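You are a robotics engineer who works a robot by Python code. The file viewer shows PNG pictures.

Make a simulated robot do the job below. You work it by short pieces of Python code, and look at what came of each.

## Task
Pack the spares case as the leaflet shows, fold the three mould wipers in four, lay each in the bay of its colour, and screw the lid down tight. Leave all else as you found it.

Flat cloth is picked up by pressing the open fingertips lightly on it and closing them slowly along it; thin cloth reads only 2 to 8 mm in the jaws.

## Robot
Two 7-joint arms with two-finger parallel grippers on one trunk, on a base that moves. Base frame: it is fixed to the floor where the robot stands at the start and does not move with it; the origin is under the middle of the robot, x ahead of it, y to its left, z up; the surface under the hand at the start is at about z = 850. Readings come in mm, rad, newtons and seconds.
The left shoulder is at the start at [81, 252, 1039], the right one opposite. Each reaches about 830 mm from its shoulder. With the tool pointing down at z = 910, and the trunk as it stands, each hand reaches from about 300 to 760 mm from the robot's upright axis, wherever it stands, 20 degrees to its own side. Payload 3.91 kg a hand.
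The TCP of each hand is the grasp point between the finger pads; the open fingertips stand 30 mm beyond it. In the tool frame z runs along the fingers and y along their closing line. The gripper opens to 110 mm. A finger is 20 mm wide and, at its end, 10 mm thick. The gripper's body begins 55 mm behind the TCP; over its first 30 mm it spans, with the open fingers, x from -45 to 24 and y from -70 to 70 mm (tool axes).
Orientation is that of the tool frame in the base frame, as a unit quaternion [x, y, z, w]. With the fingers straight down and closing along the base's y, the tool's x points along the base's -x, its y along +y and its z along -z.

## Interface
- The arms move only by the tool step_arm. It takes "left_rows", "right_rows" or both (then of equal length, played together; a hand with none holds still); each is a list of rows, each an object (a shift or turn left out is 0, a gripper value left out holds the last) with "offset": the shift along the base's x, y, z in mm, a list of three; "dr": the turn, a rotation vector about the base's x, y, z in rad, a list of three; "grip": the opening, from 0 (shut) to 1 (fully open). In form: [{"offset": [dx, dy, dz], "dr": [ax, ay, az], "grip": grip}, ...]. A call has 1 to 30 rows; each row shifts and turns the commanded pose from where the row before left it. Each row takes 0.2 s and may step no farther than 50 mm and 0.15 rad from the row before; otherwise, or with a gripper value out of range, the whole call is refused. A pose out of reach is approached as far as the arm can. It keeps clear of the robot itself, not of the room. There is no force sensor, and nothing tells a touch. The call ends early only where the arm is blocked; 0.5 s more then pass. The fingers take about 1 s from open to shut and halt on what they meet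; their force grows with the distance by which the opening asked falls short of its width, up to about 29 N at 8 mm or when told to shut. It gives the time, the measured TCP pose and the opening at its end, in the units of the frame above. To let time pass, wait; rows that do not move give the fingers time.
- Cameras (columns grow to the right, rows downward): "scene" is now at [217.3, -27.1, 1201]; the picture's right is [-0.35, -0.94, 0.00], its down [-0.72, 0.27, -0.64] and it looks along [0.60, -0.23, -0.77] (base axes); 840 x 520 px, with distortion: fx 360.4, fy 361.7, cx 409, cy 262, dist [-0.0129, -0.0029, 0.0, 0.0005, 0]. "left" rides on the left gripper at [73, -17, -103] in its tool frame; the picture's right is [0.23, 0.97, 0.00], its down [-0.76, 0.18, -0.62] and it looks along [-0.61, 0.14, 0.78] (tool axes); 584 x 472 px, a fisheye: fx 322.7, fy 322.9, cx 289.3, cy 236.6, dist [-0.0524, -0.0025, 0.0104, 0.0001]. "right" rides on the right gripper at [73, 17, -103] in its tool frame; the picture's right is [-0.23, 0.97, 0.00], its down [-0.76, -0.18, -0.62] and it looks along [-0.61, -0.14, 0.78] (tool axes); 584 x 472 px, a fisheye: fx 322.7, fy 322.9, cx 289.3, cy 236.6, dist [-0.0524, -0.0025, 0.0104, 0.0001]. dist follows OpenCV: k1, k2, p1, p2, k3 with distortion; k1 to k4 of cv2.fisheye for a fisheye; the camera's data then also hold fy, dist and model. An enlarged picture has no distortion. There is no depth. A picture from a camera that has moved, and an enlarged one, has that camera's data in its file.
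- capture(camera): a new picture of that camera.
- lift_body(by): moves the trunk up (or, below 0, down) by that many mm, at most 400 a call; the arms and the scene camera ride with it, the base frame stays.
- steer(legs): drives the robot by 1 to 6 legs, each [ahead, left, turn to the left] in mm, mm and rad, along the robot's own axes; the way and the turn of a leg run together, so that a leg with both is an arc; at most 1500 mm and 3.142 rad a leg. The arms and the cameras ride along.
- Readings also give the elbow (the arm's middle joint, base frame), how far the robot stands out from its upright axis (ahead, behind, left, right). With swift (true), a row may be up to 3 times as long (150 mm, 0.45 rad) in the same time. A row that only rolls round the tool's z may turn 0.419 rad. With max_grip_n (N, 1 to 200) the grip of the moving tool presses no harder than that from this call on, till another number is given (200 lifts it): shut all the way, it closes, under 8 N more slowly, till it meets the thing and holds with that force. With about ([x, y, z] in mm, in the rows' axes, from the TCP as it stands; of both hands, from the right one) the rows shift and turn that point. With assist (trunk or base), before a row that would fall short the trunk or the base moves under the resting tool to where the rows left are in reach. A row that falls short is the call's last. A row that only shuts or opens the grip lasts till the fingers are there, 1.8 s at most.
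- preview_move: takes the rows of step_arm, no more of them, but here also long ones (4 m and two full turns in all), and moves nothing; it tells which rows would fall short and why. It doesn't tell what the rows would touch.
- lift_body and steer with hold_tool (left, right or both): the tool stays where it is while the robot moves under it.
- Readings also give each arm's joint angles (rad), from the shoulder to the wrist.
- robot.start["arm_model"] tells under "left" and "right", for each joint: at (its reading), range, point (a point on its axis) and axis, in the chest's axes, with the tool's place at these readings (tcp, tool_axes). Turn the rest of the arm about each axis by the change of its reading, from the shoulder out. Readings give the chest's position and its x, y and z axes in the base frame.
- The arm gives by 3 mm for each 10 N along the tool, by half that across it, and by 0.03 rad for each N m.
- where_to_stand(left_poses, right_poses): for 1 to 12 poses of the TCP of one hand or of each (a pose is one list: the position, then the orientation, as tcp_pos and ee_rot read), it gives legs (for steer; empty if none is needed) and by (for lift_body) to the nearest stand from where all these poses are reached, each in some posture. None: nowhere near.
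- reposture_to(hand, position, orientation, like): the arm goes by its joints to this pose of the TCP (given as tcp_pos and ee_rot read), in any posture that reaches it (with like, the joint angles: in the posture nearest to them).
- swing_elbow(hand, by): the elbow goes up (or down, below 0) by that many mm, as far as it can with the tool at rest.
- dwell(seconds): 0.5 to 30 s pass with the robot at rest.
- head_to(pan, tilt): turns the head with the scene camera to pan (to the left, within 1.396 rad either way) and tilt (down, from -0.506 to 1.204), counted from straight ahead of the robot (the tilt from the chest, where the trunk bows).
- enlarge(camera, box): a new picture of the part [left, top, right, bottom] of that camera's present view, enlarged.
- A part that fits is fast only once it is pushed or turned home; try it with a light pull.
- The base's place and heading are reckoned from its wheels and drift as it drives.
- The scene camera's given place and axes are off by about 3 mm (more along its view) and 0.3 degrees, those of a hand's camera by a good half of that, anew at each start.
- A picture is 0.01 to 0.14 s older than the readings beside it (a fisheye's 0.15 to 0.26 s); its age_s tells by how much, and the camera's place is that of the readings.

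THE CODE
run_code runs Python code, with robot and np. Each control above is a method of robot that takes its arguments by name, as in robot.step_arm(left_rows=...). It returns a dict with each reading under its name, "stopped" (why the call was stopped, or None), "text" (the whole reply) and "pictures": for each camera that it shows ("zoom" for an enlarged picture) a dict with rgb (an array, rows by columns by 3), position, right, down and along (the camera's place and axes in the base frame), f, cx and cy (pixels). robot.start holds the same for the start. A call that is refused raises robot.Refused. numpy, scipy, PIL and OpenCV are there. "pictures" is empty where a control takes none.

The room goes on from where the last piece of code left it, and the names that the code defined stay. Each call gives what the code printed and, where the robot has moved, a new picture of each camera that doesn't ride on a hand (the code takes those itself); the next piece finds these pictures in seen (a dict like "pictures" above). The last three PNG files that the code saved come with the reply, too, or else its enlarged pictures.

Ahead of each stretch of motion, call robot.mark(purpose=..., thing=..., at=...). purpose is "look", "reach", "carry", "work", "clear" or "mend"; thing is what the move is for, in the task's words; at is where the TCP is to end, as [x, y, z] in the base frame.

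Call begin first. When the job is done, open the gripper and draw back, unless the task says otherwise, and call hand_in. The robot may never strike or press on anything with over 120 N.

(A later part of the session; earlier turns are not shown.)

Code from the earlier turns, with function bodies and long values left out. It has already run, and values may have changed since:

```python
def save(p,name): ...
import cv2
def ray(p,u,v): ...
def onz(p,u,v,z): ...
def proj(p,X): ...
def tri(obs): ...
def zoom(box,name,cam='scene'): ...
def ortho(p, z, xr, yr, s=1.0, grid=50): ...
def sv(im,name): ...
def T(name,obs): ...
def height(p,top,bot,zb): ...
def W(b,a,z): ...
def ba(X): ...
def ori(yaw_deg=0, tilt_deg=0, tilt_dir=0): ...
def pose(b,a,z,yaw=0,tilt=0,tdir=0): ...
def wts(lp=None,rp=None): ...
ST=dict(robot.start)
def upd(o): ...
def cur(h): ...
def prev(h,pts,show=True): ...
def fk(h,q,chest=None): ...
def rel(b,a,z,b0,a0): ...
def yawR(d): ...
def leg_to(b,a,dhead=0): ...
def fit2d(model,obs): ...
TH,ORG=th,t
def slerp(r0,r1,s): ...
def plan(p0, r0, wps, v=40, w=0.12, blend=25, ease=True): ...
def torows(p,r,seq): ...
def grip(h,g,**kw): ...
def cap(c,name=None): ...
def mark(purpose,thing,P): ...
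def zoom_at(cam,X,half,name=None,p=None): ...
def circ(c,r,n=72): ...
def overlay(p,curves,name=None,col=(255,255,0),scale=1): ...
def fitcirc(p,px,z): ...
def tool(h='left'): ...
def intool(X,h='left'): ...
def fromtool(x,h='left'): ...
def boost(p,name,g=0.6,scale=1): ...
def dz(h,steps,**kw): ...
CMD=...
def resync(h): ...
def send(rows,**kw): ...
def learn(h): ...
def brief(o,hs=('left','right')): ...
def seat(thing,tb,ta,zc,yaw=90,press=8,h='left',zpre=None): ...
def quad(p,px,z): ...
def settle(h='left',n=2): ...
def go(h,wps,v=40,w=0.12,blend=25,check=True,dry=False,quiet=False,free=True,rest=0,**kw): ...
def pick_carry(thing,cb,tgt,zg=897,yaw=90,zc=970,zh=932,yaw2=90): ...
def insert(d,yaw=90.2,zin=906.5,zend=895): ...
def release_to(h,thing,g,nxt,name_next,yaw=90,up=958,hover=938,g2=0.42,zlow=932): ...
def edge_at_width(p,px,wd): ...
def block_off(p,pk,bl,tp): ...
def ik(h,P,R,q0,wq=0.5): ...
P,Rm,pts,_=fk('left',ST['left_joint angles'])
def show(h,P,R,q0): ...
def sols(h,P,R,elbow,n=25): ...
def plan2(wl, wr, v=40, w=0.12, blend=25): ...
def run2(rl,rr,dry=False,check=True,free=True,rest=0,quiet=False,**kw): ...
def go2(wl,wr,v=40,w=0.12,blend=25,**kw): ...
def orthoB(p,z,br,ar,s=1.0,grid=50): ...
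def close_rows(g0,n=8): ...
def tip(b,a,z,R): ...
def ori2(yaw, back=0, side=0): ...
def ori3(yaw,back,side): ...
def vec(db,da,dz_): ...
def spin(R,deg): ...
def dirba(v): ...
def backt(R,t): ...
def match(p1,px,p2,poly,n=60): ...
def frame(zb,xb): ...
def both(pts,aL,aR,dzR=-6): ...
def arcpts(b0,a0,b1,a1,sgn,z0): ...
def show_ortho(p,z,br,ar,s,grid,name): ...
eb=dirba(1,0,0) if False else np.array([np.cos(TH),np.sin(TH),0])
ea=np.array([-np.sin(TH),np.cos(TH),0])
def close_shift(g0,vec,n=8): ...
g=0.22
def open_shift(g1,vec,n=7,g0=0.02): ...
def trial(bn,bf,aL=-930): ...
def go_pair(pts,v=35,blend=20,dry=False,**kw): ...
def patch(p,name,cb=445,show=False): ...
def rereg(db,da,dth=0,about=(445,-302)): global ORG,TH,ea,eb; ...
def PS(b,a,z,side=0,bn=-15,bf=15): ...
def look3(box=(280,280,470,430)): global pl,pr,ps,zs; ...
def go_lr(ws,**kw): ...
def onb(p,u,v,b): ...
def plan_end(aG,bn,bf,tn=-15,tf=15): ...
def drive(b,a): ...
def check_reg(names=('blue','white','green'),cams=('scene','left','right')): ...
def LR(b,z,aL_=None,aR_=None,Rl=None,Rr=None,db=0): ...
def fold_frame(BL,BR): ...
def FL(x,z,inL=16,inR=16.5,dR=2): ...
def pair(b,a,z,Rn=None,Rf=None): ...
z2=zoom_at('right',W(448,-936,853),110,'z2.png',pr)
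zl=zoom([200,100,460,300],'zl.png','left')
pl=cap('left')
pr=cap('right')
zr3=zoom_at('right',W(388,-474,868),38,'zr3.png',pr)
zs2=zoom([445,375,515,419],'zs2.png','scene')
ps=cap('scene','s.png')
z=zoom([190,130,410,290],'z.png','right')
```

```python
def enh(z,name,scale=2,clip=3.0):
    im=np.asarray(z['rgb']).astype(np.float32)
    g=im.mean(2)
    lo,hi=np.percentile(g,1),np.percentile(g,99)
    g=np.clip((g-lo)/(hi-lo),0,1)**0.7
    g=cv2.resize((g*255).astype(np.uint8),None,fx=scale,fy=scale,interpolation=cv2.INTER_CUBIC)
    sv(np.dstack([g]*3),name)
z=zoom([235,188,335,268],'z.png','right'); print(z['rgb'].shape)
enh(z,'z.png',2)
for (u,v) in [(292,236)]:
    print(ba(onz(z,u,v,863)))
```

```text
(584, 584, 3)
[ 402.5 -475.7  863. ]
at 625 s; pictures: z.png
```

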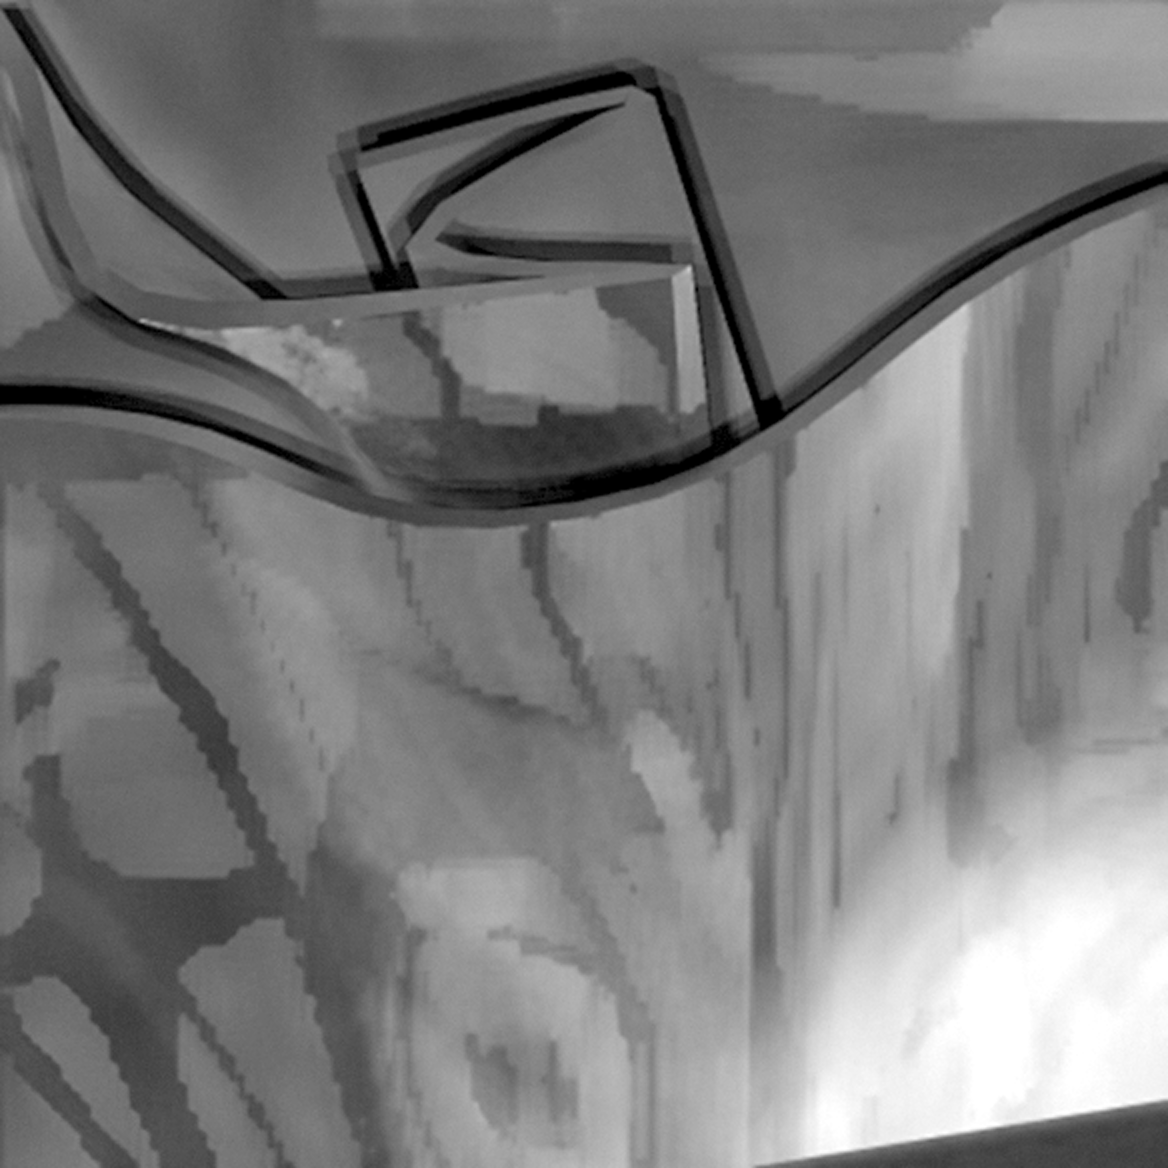

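```python
for n,(u,v),zz in [('lower',(320,40),863),('tip',(170,75),863),('apex',(345,135),876),('inner',(205,122),868),('L3 left',(50,155),872),('L3 farleft',(0,20),866),('L4 arch',(240,255),880),('L4 right',(400,200),872),('L4 right2',(580,88),864),('L4 left',(0,200),868)]:
    print(n,ba(onz(z,u,v,zz)), ba(onz(z,u,v,zz-5)))
R=ori3(0,8,2)
for n,vv in [('x',[1,0,0]),('y',[0,1,0]),('z',[0,0,1])]:
    d=R.apply(vv); print(n,np.round([d@eb,d@ea,d[2]],3))
# finger tips in present picture
P,Rr=cur('right'); g=grip('right'); print(g)
im=np.asarray(pr['rgb']).copy()
z2=zoom([170,130,420,330],'z2.png','right'); im=(255*(np.asarray(z2['rgb'])/255.)**0.55).astype(np.uint8).copy()
for sx in(-10,10):
  for sy in(-1,1):
    for t in (0,10):
        X=P+Rr.apply([sx,sy*(35.5+t),30]); u,v=proj(z2,X)[0]; cv2.circle(im,(int(u),int(v)),3,(255,0,0),-1)
sv(im,'z2.png')
```

```text
lower [ 384.2 -468.8  863. ] [ 387.  -469.4  858. ]
tip [ 384.4 -481.5  863. ] [ 387.2 -482.6  858. ]
apex [ 385.4 -467.4  876. ] [ 388.5 -468.   871. ]
inner [ 386.5 -478.9  868. ] [ 389.5 -479.9  863. ]
L3 left [ 384.2 -490.8  872. ] [ 387.1 -492.3  867. ]
L3 farleft [ 374.9 -492.4  866. ] [ 377.3 -493.9  861. ]
L4 arch [ 391.5 -477.1  880. ] [ 395.  -478.1  875. ]
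L4 right [ 394.9 -464.9  872. ] [ 398.3 -465.4  867. ]
L4 right2 [ 393.  -449.1  864. ] [ 396.2 -448.9  859. ]
L4 left [ 389.7 -497.4  868. ] [ 392.8 -499.1  863. ]
x [-1.  -0.   0.1]
y [0. 1. 0.]
z [-0.1  0.  -1. ]
Traceback (most recent call last):
  File "code228", line 7, in <module>
    P,Rr=cur('right'); g=grip('right'); print(g)
                         ~~~~^^^^^^^^^
TypeError: grip() missing 1 required positional argument: 'g'
at 625 s; pictures: none, as the robot has not moved
```

```python
P,Rr=cur('right')
print({k:v for k,v in ST.items() if 'open' in k or 'grip' in k})
z2=zoom([170,130,420,330],'z2.png','right'); im=(255*(np.asarray(z2['rgb'])/255.)**0.55).astype(np.uint8).copy()
im=cv2.resize(im,None,fx=2,fy=2,interpolation=cv2.INTER_CUBIC)
for sx in(-10,10):
  for sy in(-1,1):
    for t in (0,10):
        X=P+Rr.apply([sx,sy*(35.5+t),30]); u,v=proj(z2,X)[0]; cv2.circle(im,(int(2*u),int(2*v)),3,(255,0,0),-1)
sv(im,'z2.png')
```

```text
{}
at 625 s; pictures: z2.png
```

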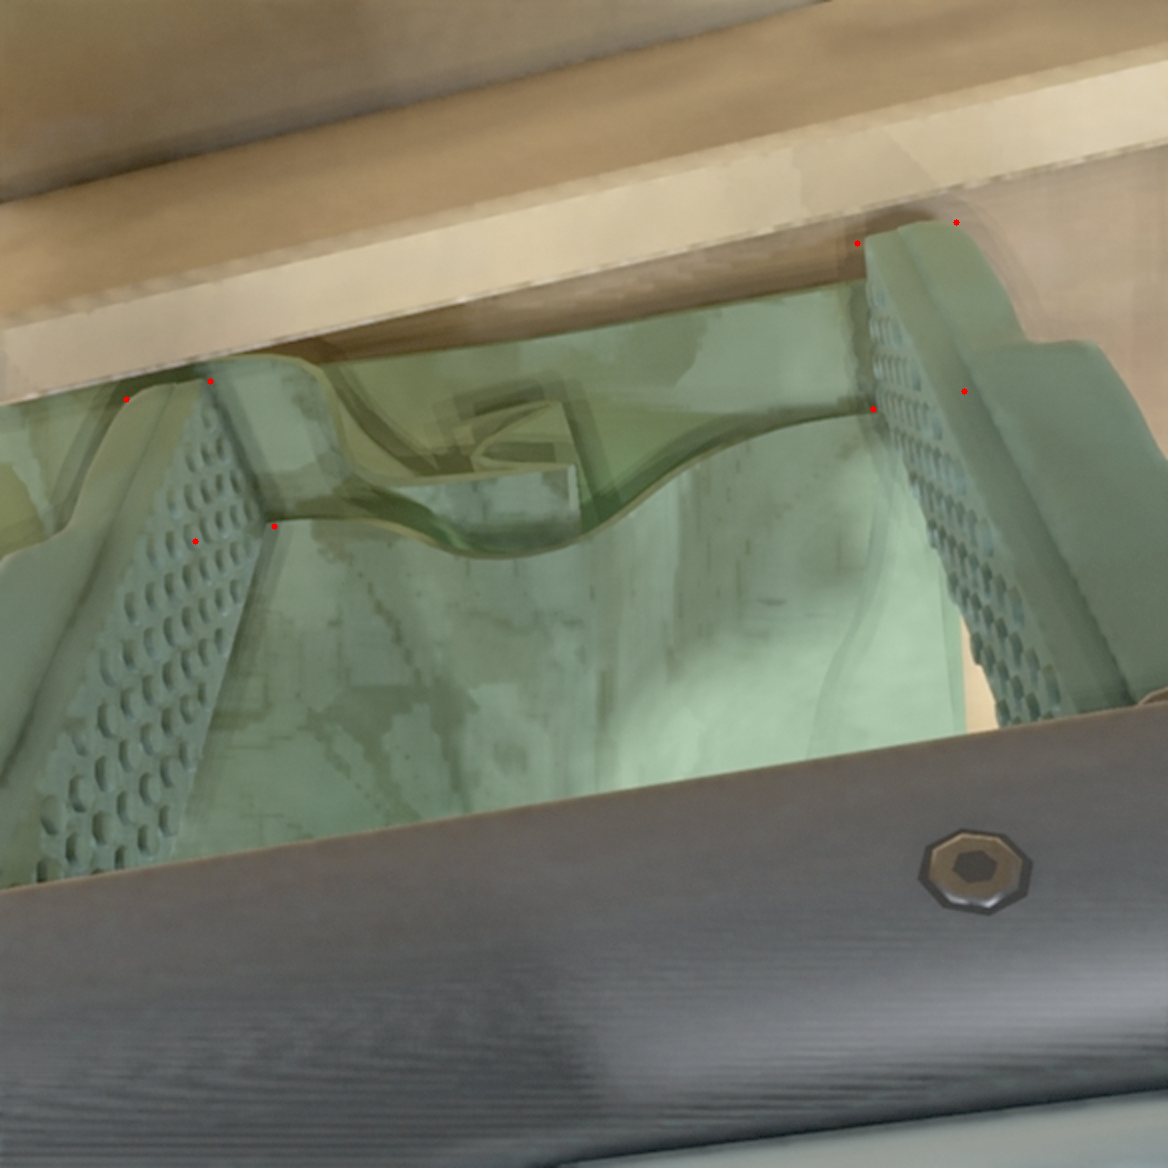

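```python
R8=ori3(0,8,2)
p1=tip(384,-470.5,868,ori3(0,0,2)); p2=tip(379,-470.5,871,R8)
mark('mend','green wiper',tip(379,-491.5,871,R8)[0])
go('right',[p1+(None,),p2+(None,)],v=10,w=0.07,blend=3,free=False,quiet=True)
rows=[{'offset':[float(x) for x in ea*(-21/7)],'grip':float(g)} for g in np.linspace(71/110,28/110,8)[1:]]+[{'offset':[0,0,0]}]*2
o=send({'right':rows}); brief(o,('right',))
P,Rr=cur('right'); print('tip',ba(P+Rr.apply([0,0,30])))
pr=cap('right'); z=zoom([220,160,360,280],'z.png','right'); enh(z,'z.png',2)
```

```text
right: ba=[ 382.5 -492.5  898.9] err=[-0.6 -0.  -1.8] rot=[0.8 7.9 0.2] w=27.6 q=[1.59, 0.64, -1.89, 2.06, 1.38, -1.25, 1.46] t=627.6
tip [ 378.5 -491.5  869.2]
at 628 s; pictures: scene, z.png
```

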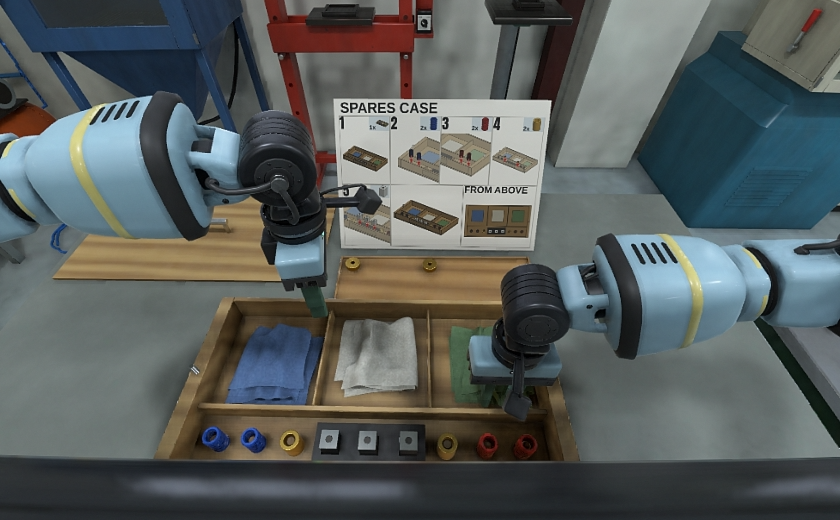

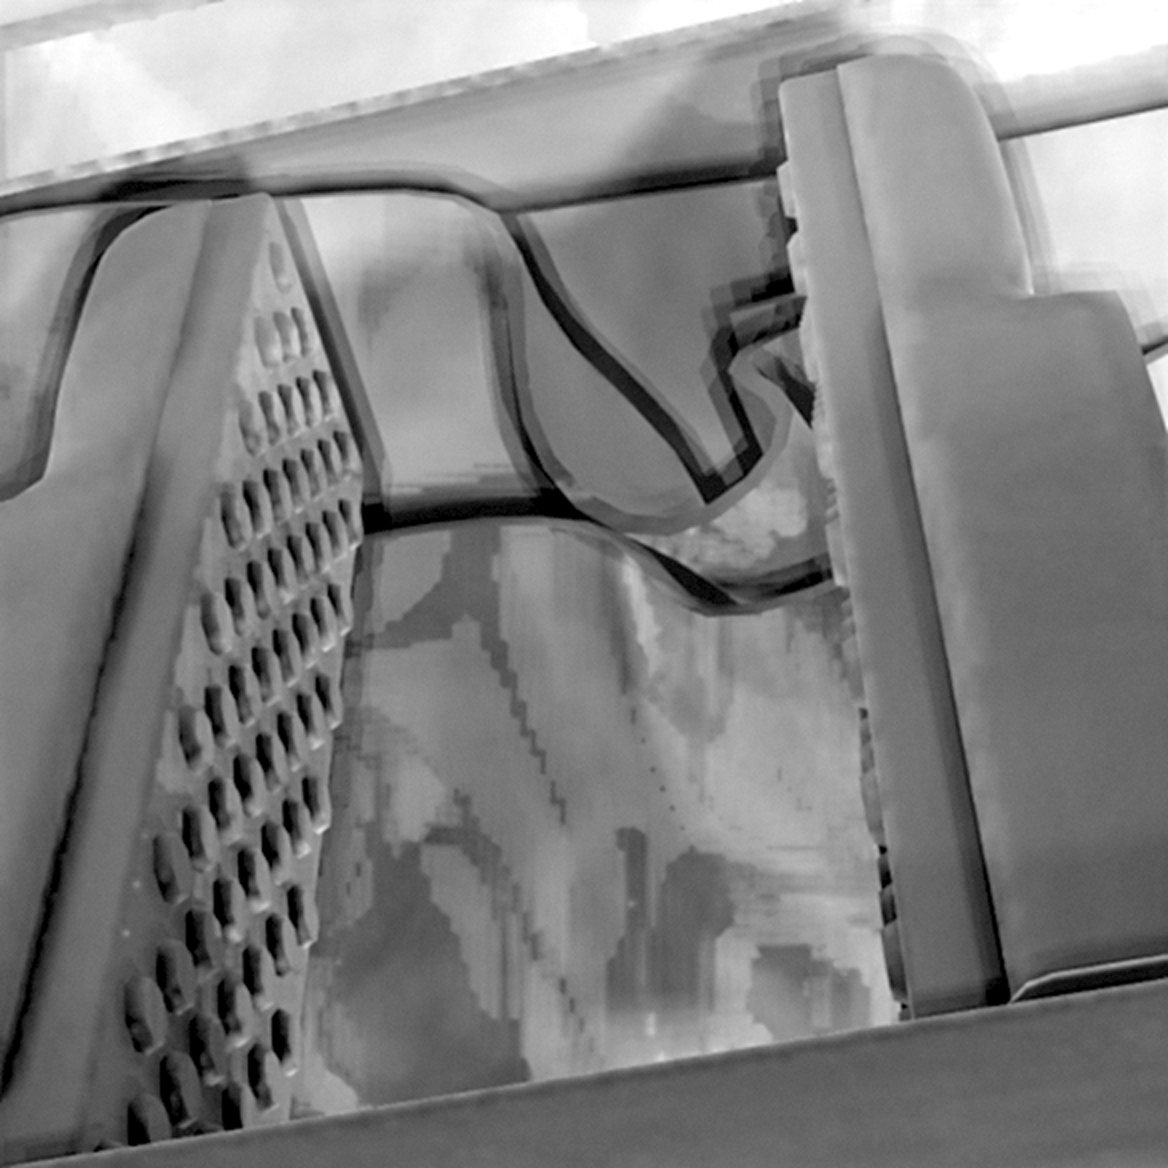

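```python
mark('mend','green wiper',tip(379.3,-491.5,858,R8)[0])
go('right',[tip(379.3,-491.5,857.5,R8)+(None,)],v=5,free=False,rest=1)
P,Rr=cur('right'); print('tip',ba(P+Rr.apply([0,0,30])))
pr=cap('right'); z=zoom([220,160,360,280],'z.png','right'); enh(z,'z.png',2)
```

```text
right: ba=[ 382.5 -492.3  891.8] err=[-1.   0.2  4.6] rot=[0.5 7.6 0.2] w=27.8 q=[1.57, 0.63, -1.89, 2.04, 1.36, -1.25, 1.46] t=628.8
tip [ 378.6 -491.5  862.1]
at 629 s; pictures: scene, z.png
```

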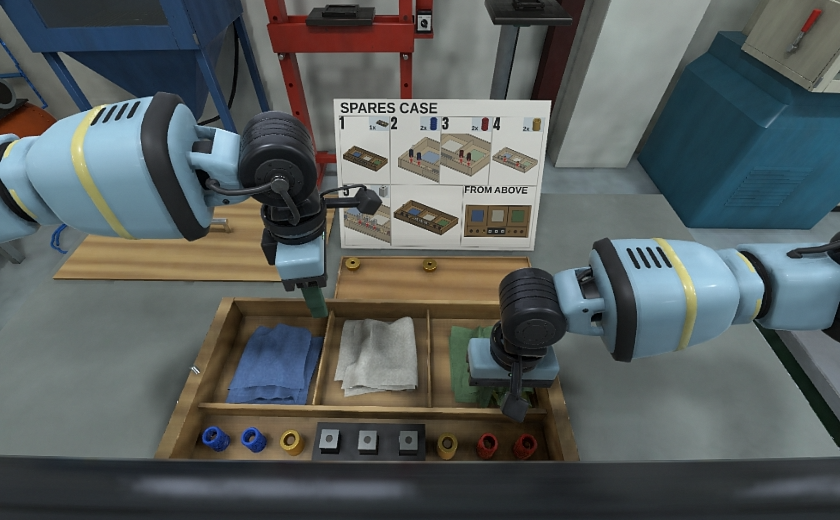

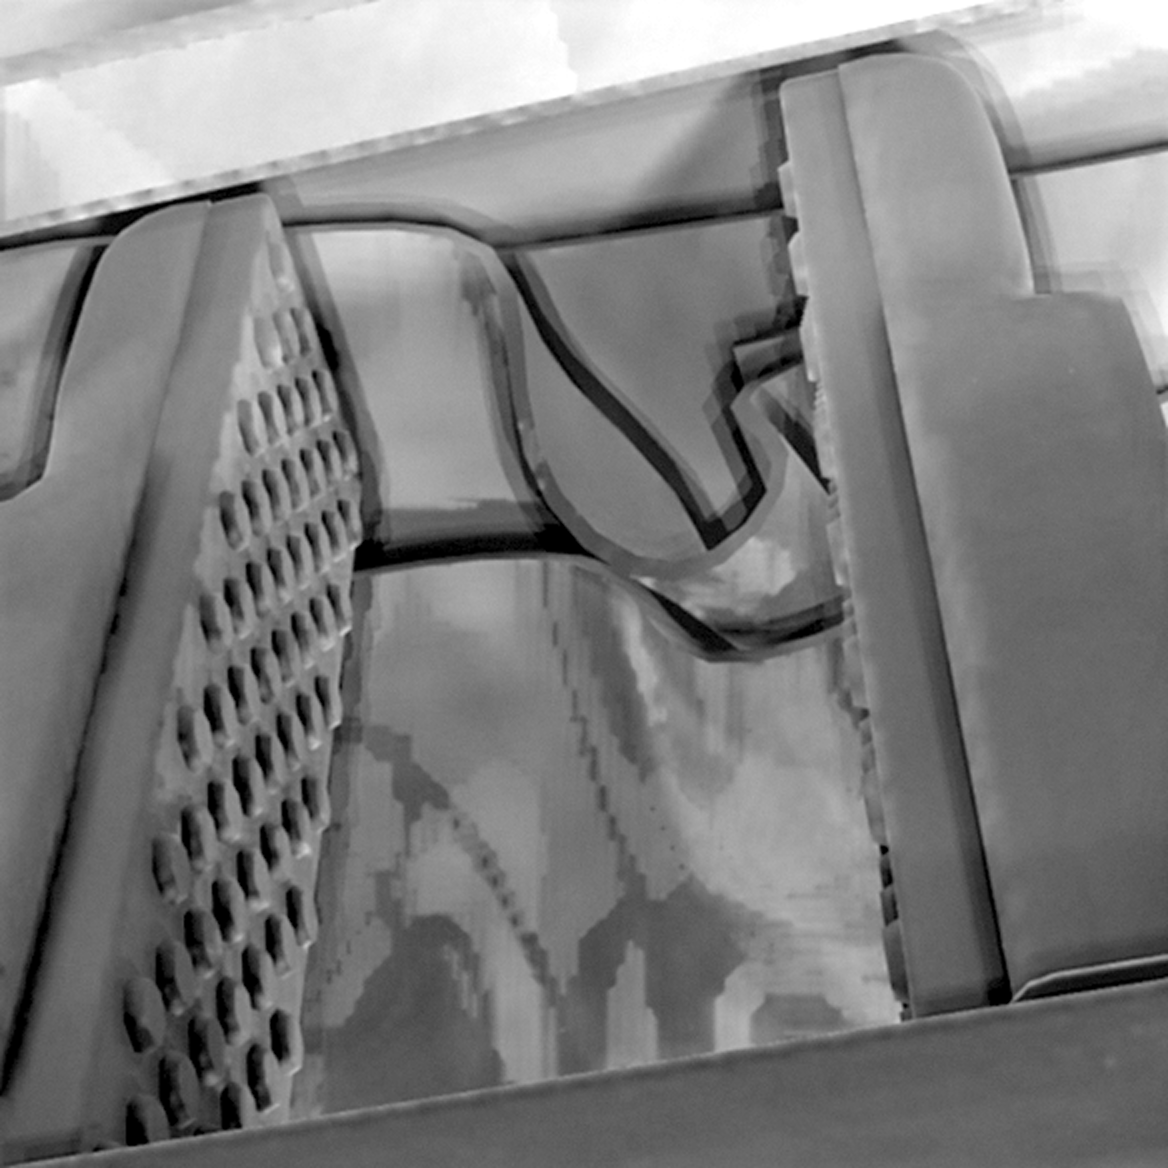

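```python
mark('mend','green wiper',tip(379.3,-476.5,858,R8)[0])
rows=open_shift(58/110,ea*15,6,28/110)+[{'offset':[0,0,0]}]*2
o=send({'right':rows}); brief(o,('right',))
P,Rr=cur('right'); print('tip',ba(P+Rr.apply([0,0,30])))
pr=cap('right'); z=zoom([215,140,395,290],'z.png','right'); enh(z,'z.png',2)
```

```text
right: ba=[ 383.8 -477.9  891.5] err=[ 0.3 -0.3  4.3] rot=[-0.6  7.9 -0.1] w=58.6 q=[1.57, 0.58, -1.88, 2.01, 1.37, -1.27, 1.49] t=630.4
tip [ 379.7 -477.6  861.8]
at 630 s; pictures: scene, z.png
```

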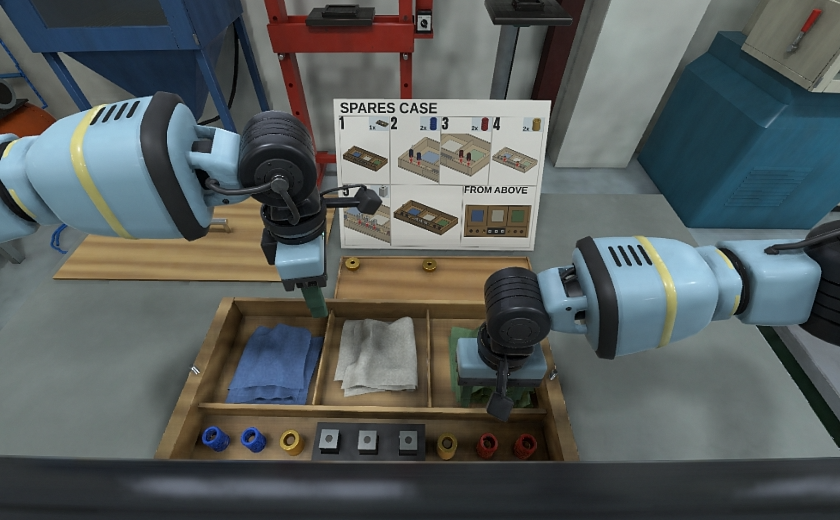

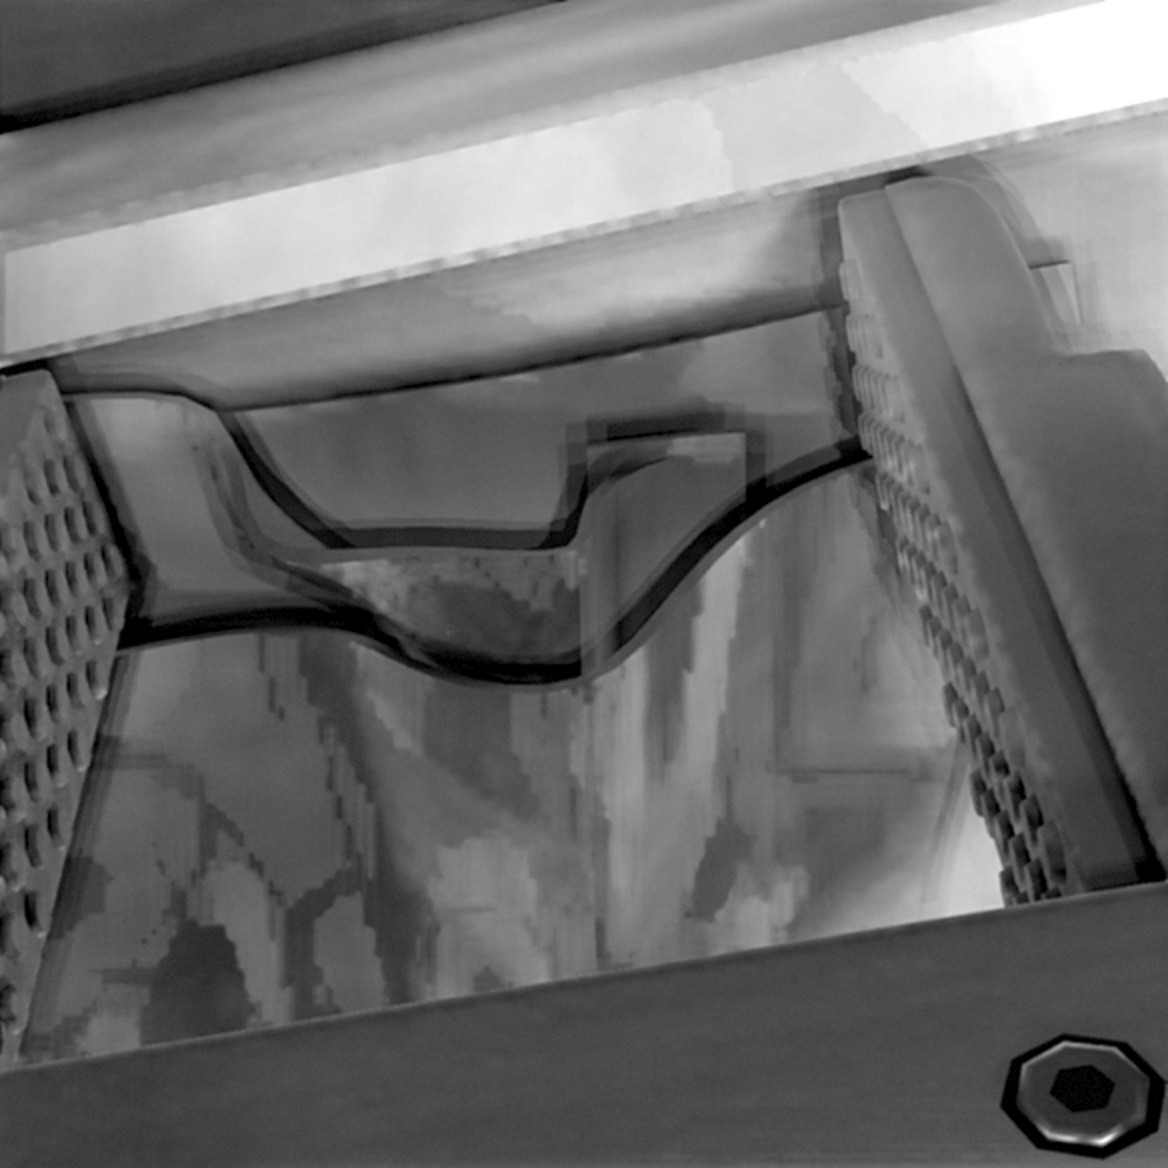

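```python
for n,(u,v),zz in [('lower',(372,217),863),('tip',(295,222),862),('apex',(290,275),874),('inner',(295,242),866),('L3 left',(150,277),872),('L4 arch',(260,340),880),('L4 right',(372,258),868),('L4 right2',(432,230),863),('L2 hem',(400,158),860)]:
    print(n,ba(onz(z,u,v,zz)), ba(onz(z,u,v,zz-5)))
z2=zoom([265,175,345,245],'z2.png','right'); enh(z2,'z2.png',2)
```

```text
lower [ 385.9 -458.1  863. ] [ 388. -458.  858.]
tip [ 384.5 -469.9  862. ] [ 386.6 -470.2  857. ]
apex [ 387.6 -471.7  874. ] [ 390. -472.  869.]
inner [ 386.1 -470.4  866. ] [ 388.2 -470.6  861. ]
L3 left [ 384.3 -492.4  872. ] [ 386.5 -493.5  867. ]
L4 arch [ 394.1 -477.6  880. ] [ 396.8 -478.2  875. ]
L4 right [ 390.4 -459.3  868. ] [ 392.7 -459.2  863. ]
L4 right2 [ 390.1 -449.4  863. ] [ 392.3 -449.   858. ]
L2 hem [ 378.6 -452.4  860. ] [ 380.4 -452.   855. ]
at 630 s; pictures: z2.png
```

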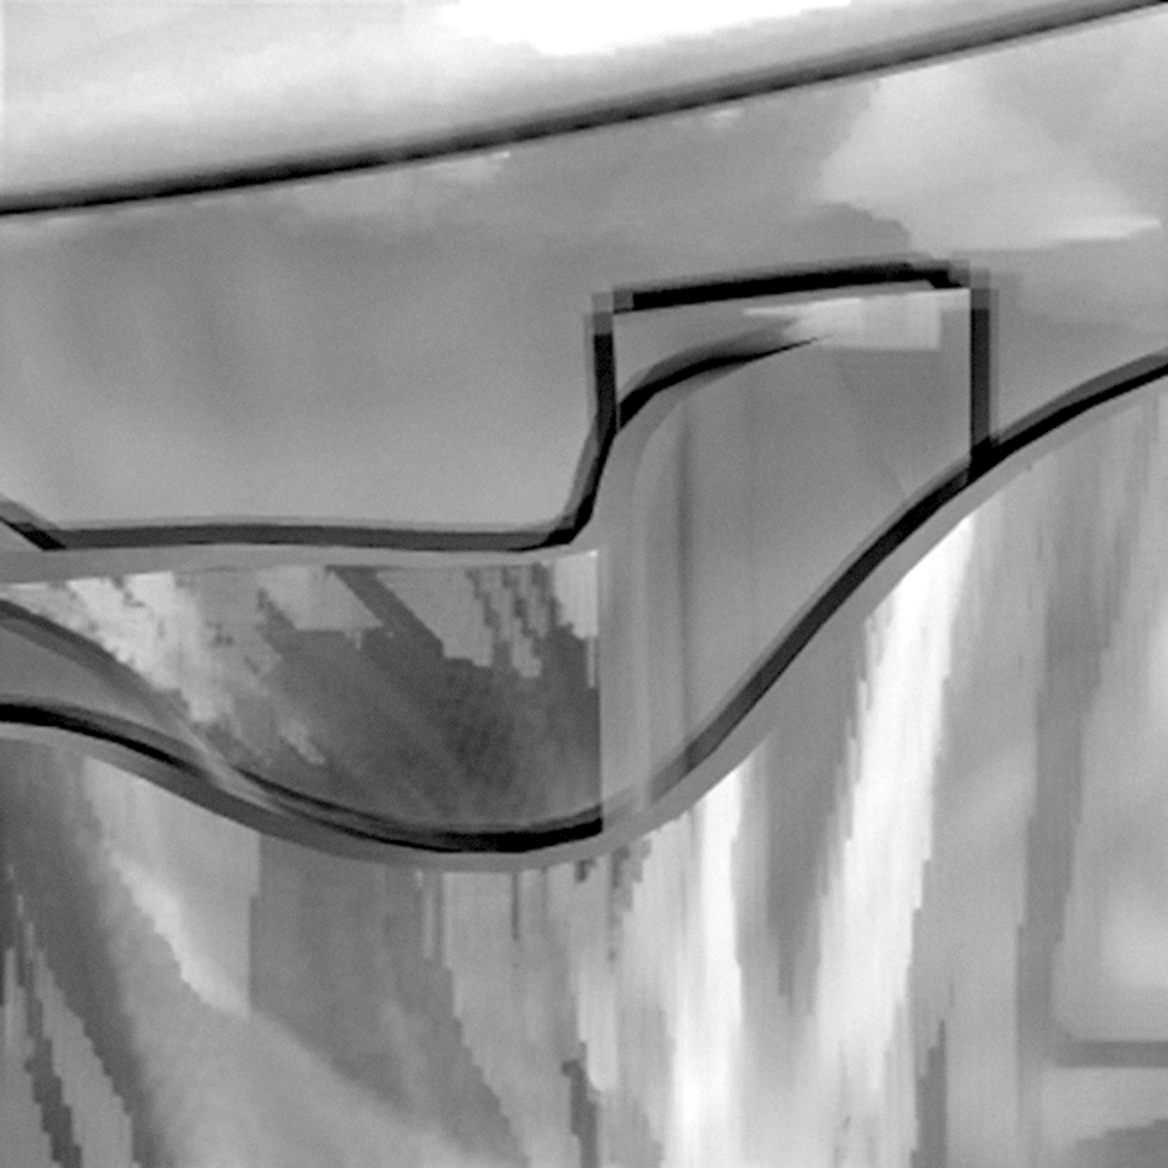

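```python
def corners(h='right',w=None):
    P,Rr=cur(h); w=ST[h+'_width'] if w is None else w
    out=[]
    for sy in(-1,1):
        out.append(ba(P+Rr.apply([-10,sy*(w/2+3),30])))
    return np.round(out,1)
print(corners(), np.degrees(TH))
P,Rr=CMD['right']; print([ba(P+Rr.apply([-10,sy*32,30])) for sy in (-1,1)])
print(ba(onz(z,535,133,860)))
```

```text
[[ 389.5 -509.9  860.1]
 [ 389.7 -445.3  860.7]] 8.493745280374181
[array([ 389.2, -508.4,  855. ]), array([ 389.2, -444.5,  857.2])]
[ 379.2 -432.1  860. ]
at 630 s; pictures: none, as the robot has not moved
```

```python
R9=ori3(0,8,0.3)
mark('mend','green wiper',tip(378.6,-478,858,R9)[0])
go('right',[tip(378.8,-476.5,869,R9)+(None,)],v=8,free=False,quiet=True)
rows=[{'offset':[float(x) for x in ea*(-11.5/4)],'grip':float(g)} for g in np.linspace(58/110,36.5/110,5)[1:]]+[{'offset':[0,0,0]}]
send({'right':rows})
go('right',[tip(378.8,-488,858,R9)+(None,)],v=5,free=False,rest=1)
print(corners())
pr=cap('right'); z=zoom([220,160,360,280],'z.png','right'); enh(z,'z.png',2)
```

```text
right: ba=[ 381.5 -488.7  891.8] err=[-1.5 -0.6  4.1] rot=[-0.8  7.6  0. ] w=36.1 q=[1.58, 0.6, -1.9, 2.03, 1.37, -1.26, 1.48] t=633.3
[[ 387.4 -509.6  860.6]
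 [ 387.4 -467.5  860.9]]
at 633 s; pictures: scene, z.png
```

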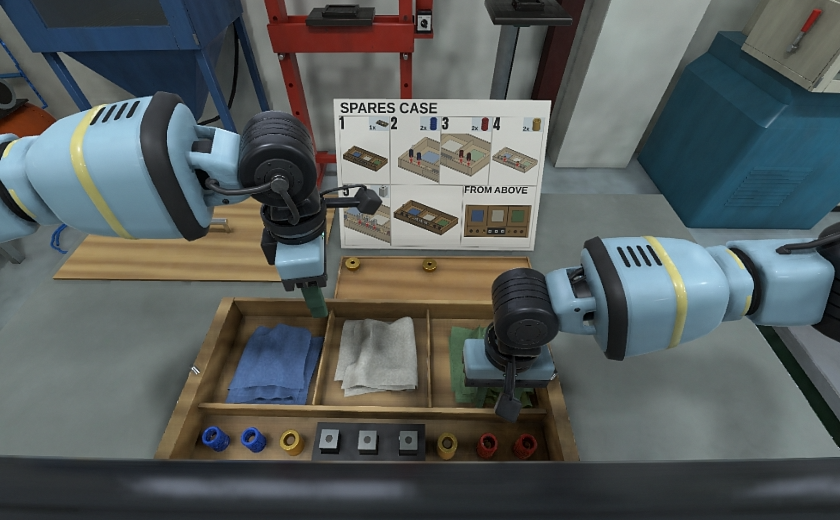

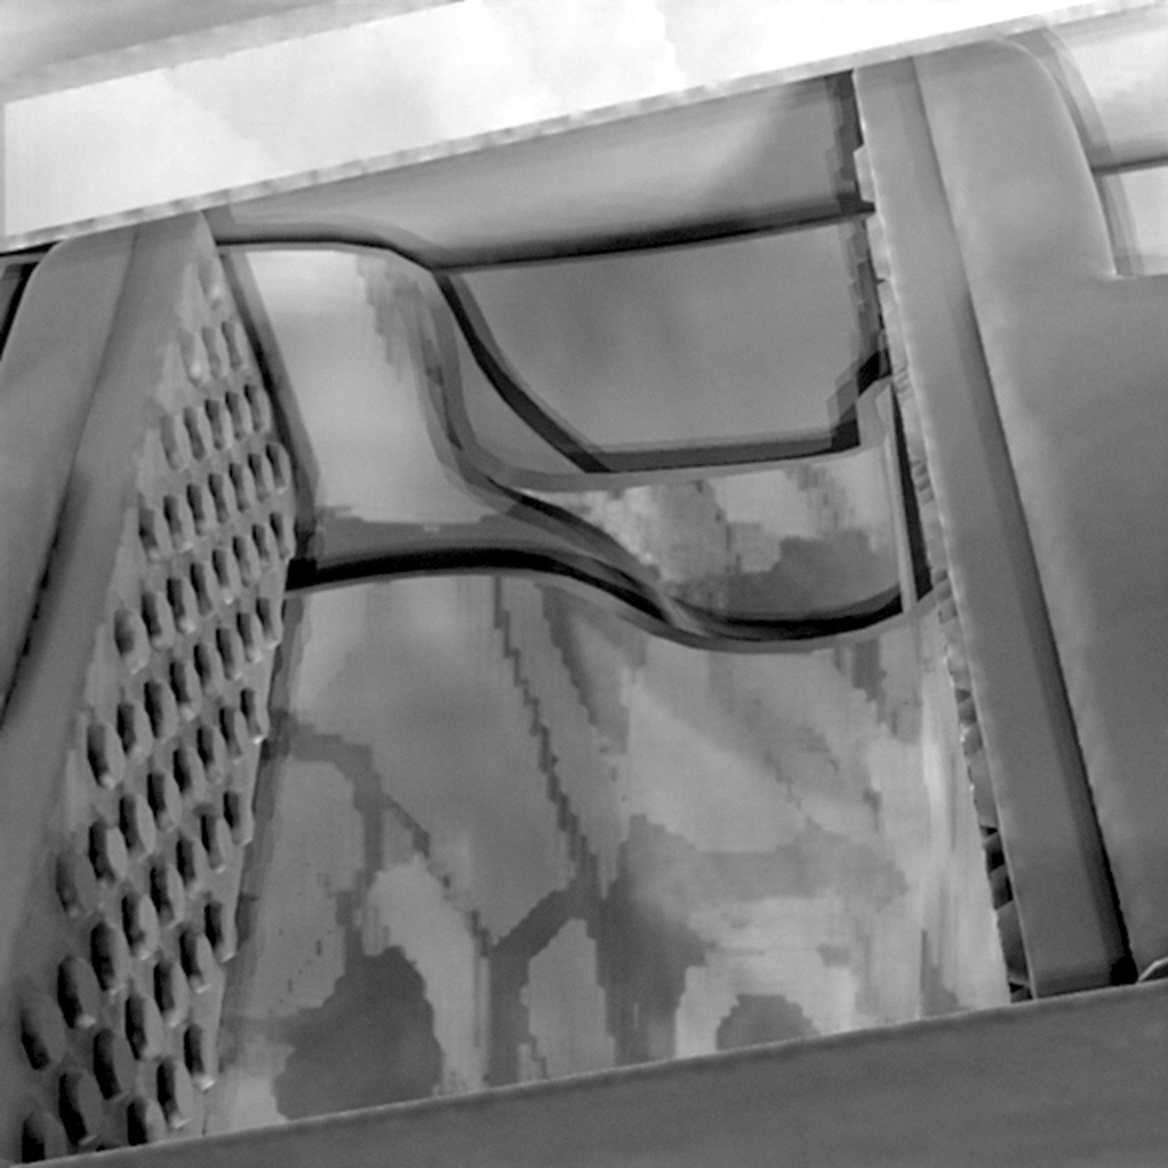

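```python
rows=open_shift(60/110,ea*12,6,36.5/110)+[{'offset':[0,0,0]}]*2
o=send({'right':rows}); brief(o,('right',)); print(corners())
pr=cap('right'); z=zoom([215,140,395,290],'z.png','right'); enh(z,'z.png',2)
```

```text
right: ba=[ 384.1 -476.6  891.2] err=[ 1.1 -0.4  3.5] rot=[-0.7  7.4  0. ] w=59.3 q=[1.58, 0.57, -1.89, 2.02, 1.37, -1.26, 1.5] t=635.0
[[ 390.1 -509.   859.9]
 [ 390.1 -443.7  860.4]]
at 635 s; pictures: scene, z.png
```

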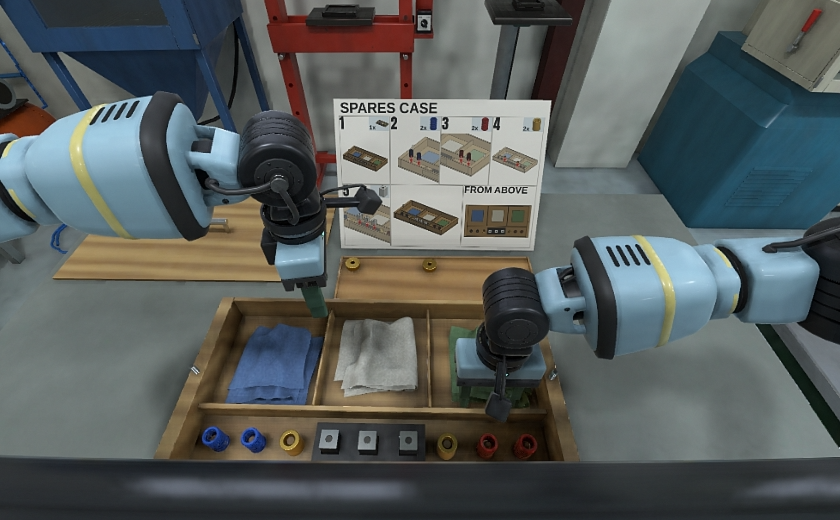

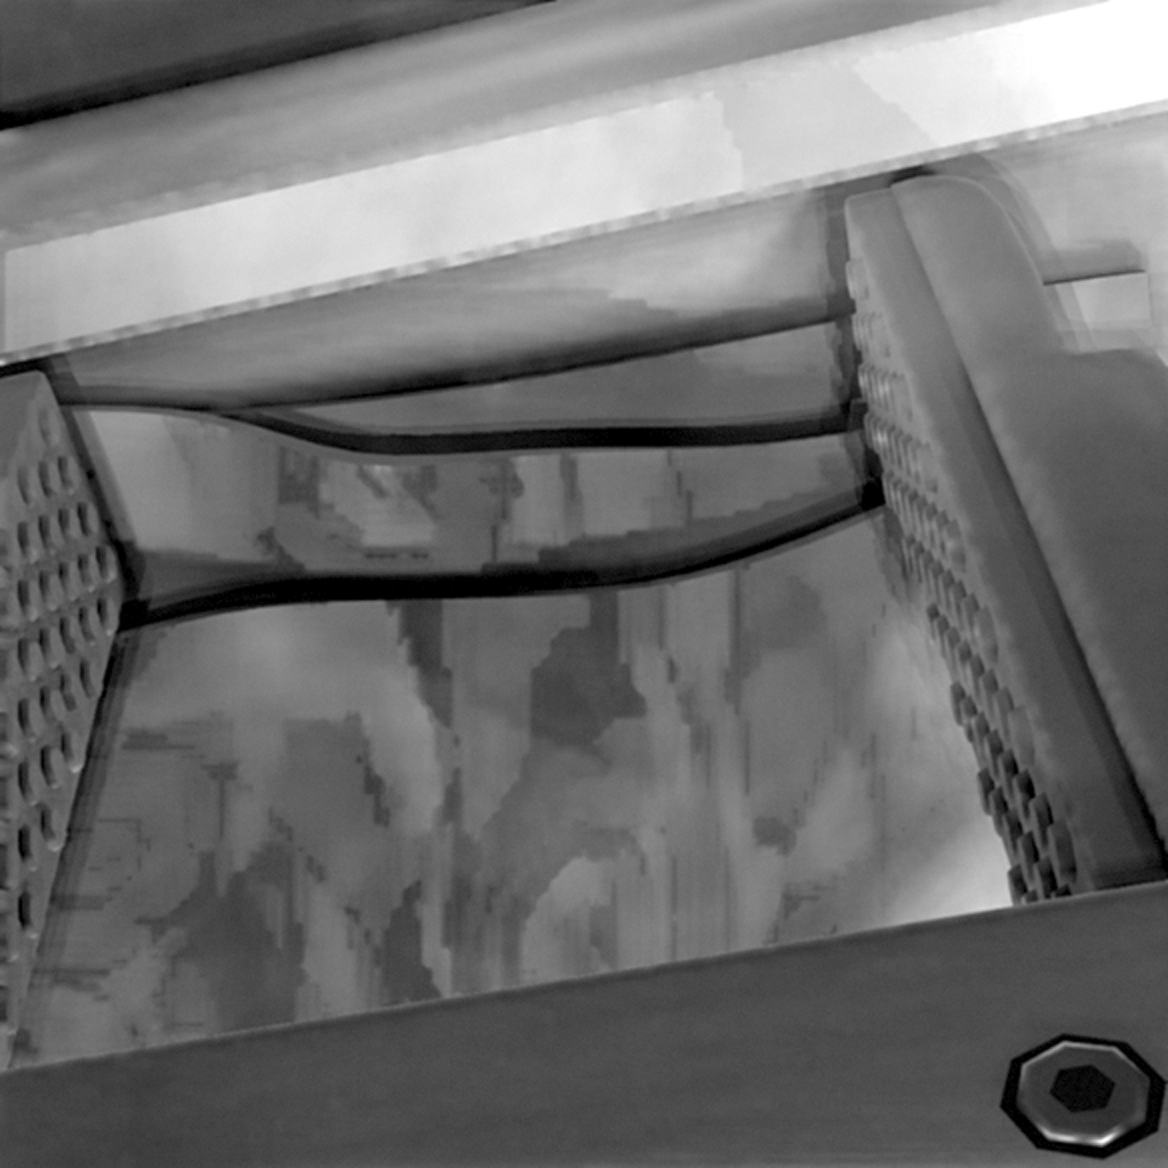

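```python
R0=ori3(0,0,0.7)
mark('mend','green wiper',tip(472,-480,905,R0)[0])
go('right',[tip(379,-476,872,R9)+(None,),tip(385,-476,905,ori3(0,5,0.5))+(None,),tip(465,-480,912,R0)+(None,)],v=[7,25,35],blend=15,rest=1)
pr=cap('right'); boost(pr,'r.png',0.7,2); pl=cap('left')
z=zoom_at('right',W(420,-480,862),110,None,pr); boost(z,'z.png',0.6,2)
zs=zoom([420,290,580,420],'zs.png','scene'); boost(zs,'zs.png',0.7)
```

```text
right: ba=[ 463.5 -481.3  939.7] err=[-1.5 -0.9 -2.3] rot=[0.7 0.1 0.1] w=59.6 q=[1.68, 0.57, -1.83, 1.9, 1.41, -1.3, 1.37] t=637.0
at 637 s; pictures: scene, r.png, z.png, zs.png
```

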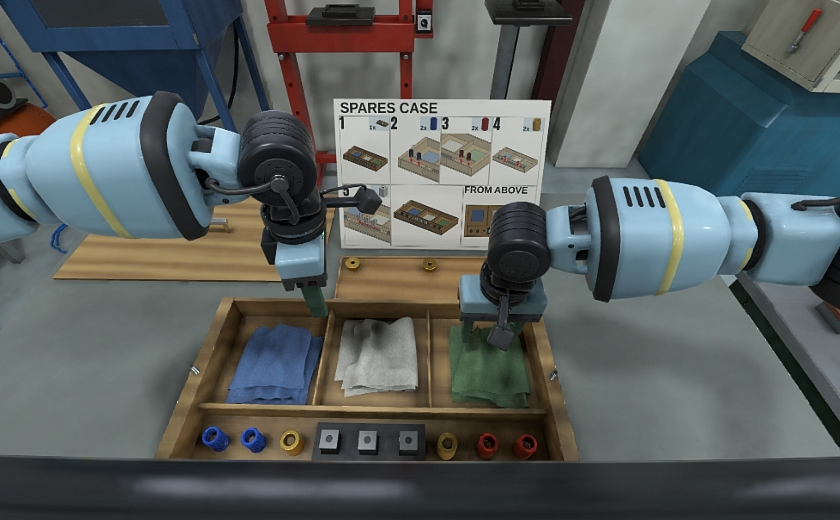

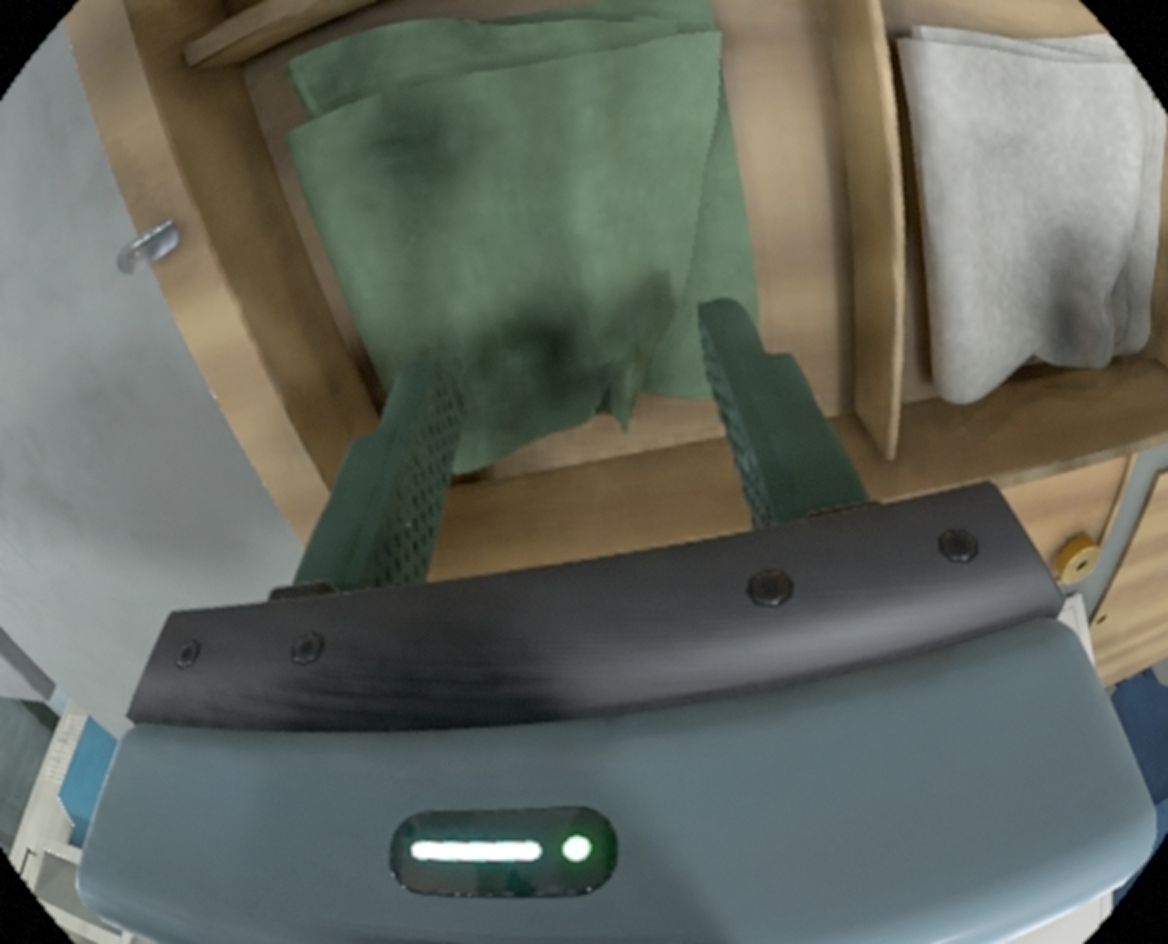

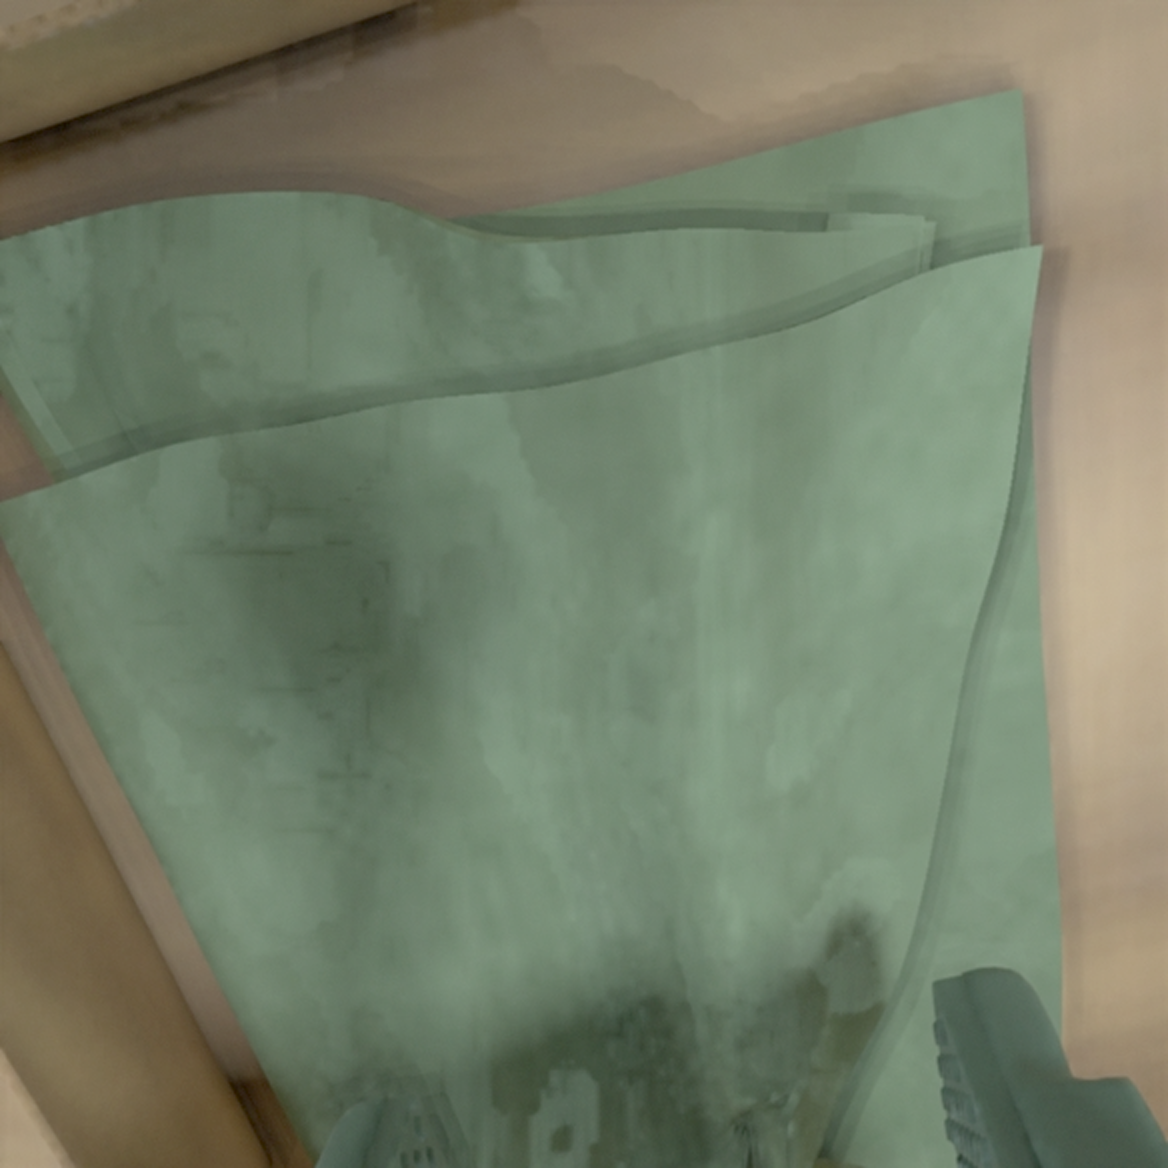

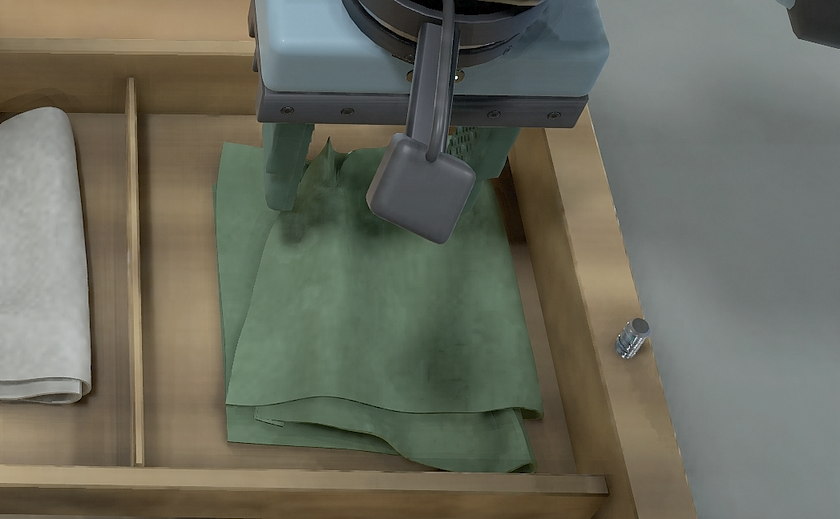

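```python
for n,(u,v),zz in [('L2c',(510,45),860),('L3tip',(415,107),862),('L3bend',(467,112),863),('L4c',(521,123),865)]:
    print(n,ba(onz(z,u,v,zz)))
z3=zoom([270,130,380,240],'z3.png','right'); enh(z3,'z3.png',2)
z4=zoom([455,315,505,355],'z4.png','scene'); boost(z4,'z4.png',0.6)
show_ortho(pr,864,(360,530),(-570,-400),5,10,'o.png')
```

```text
L2c [ 379.7 -425.   860. ]
L3tip [ 384.9 -446.5  862. ]
L3bend [ 388.4 -435.6  863. ]
L4c [ 392.9 -424.6  865. ]
at 637 s; pictures: z3.png, z4.png, o.png
```

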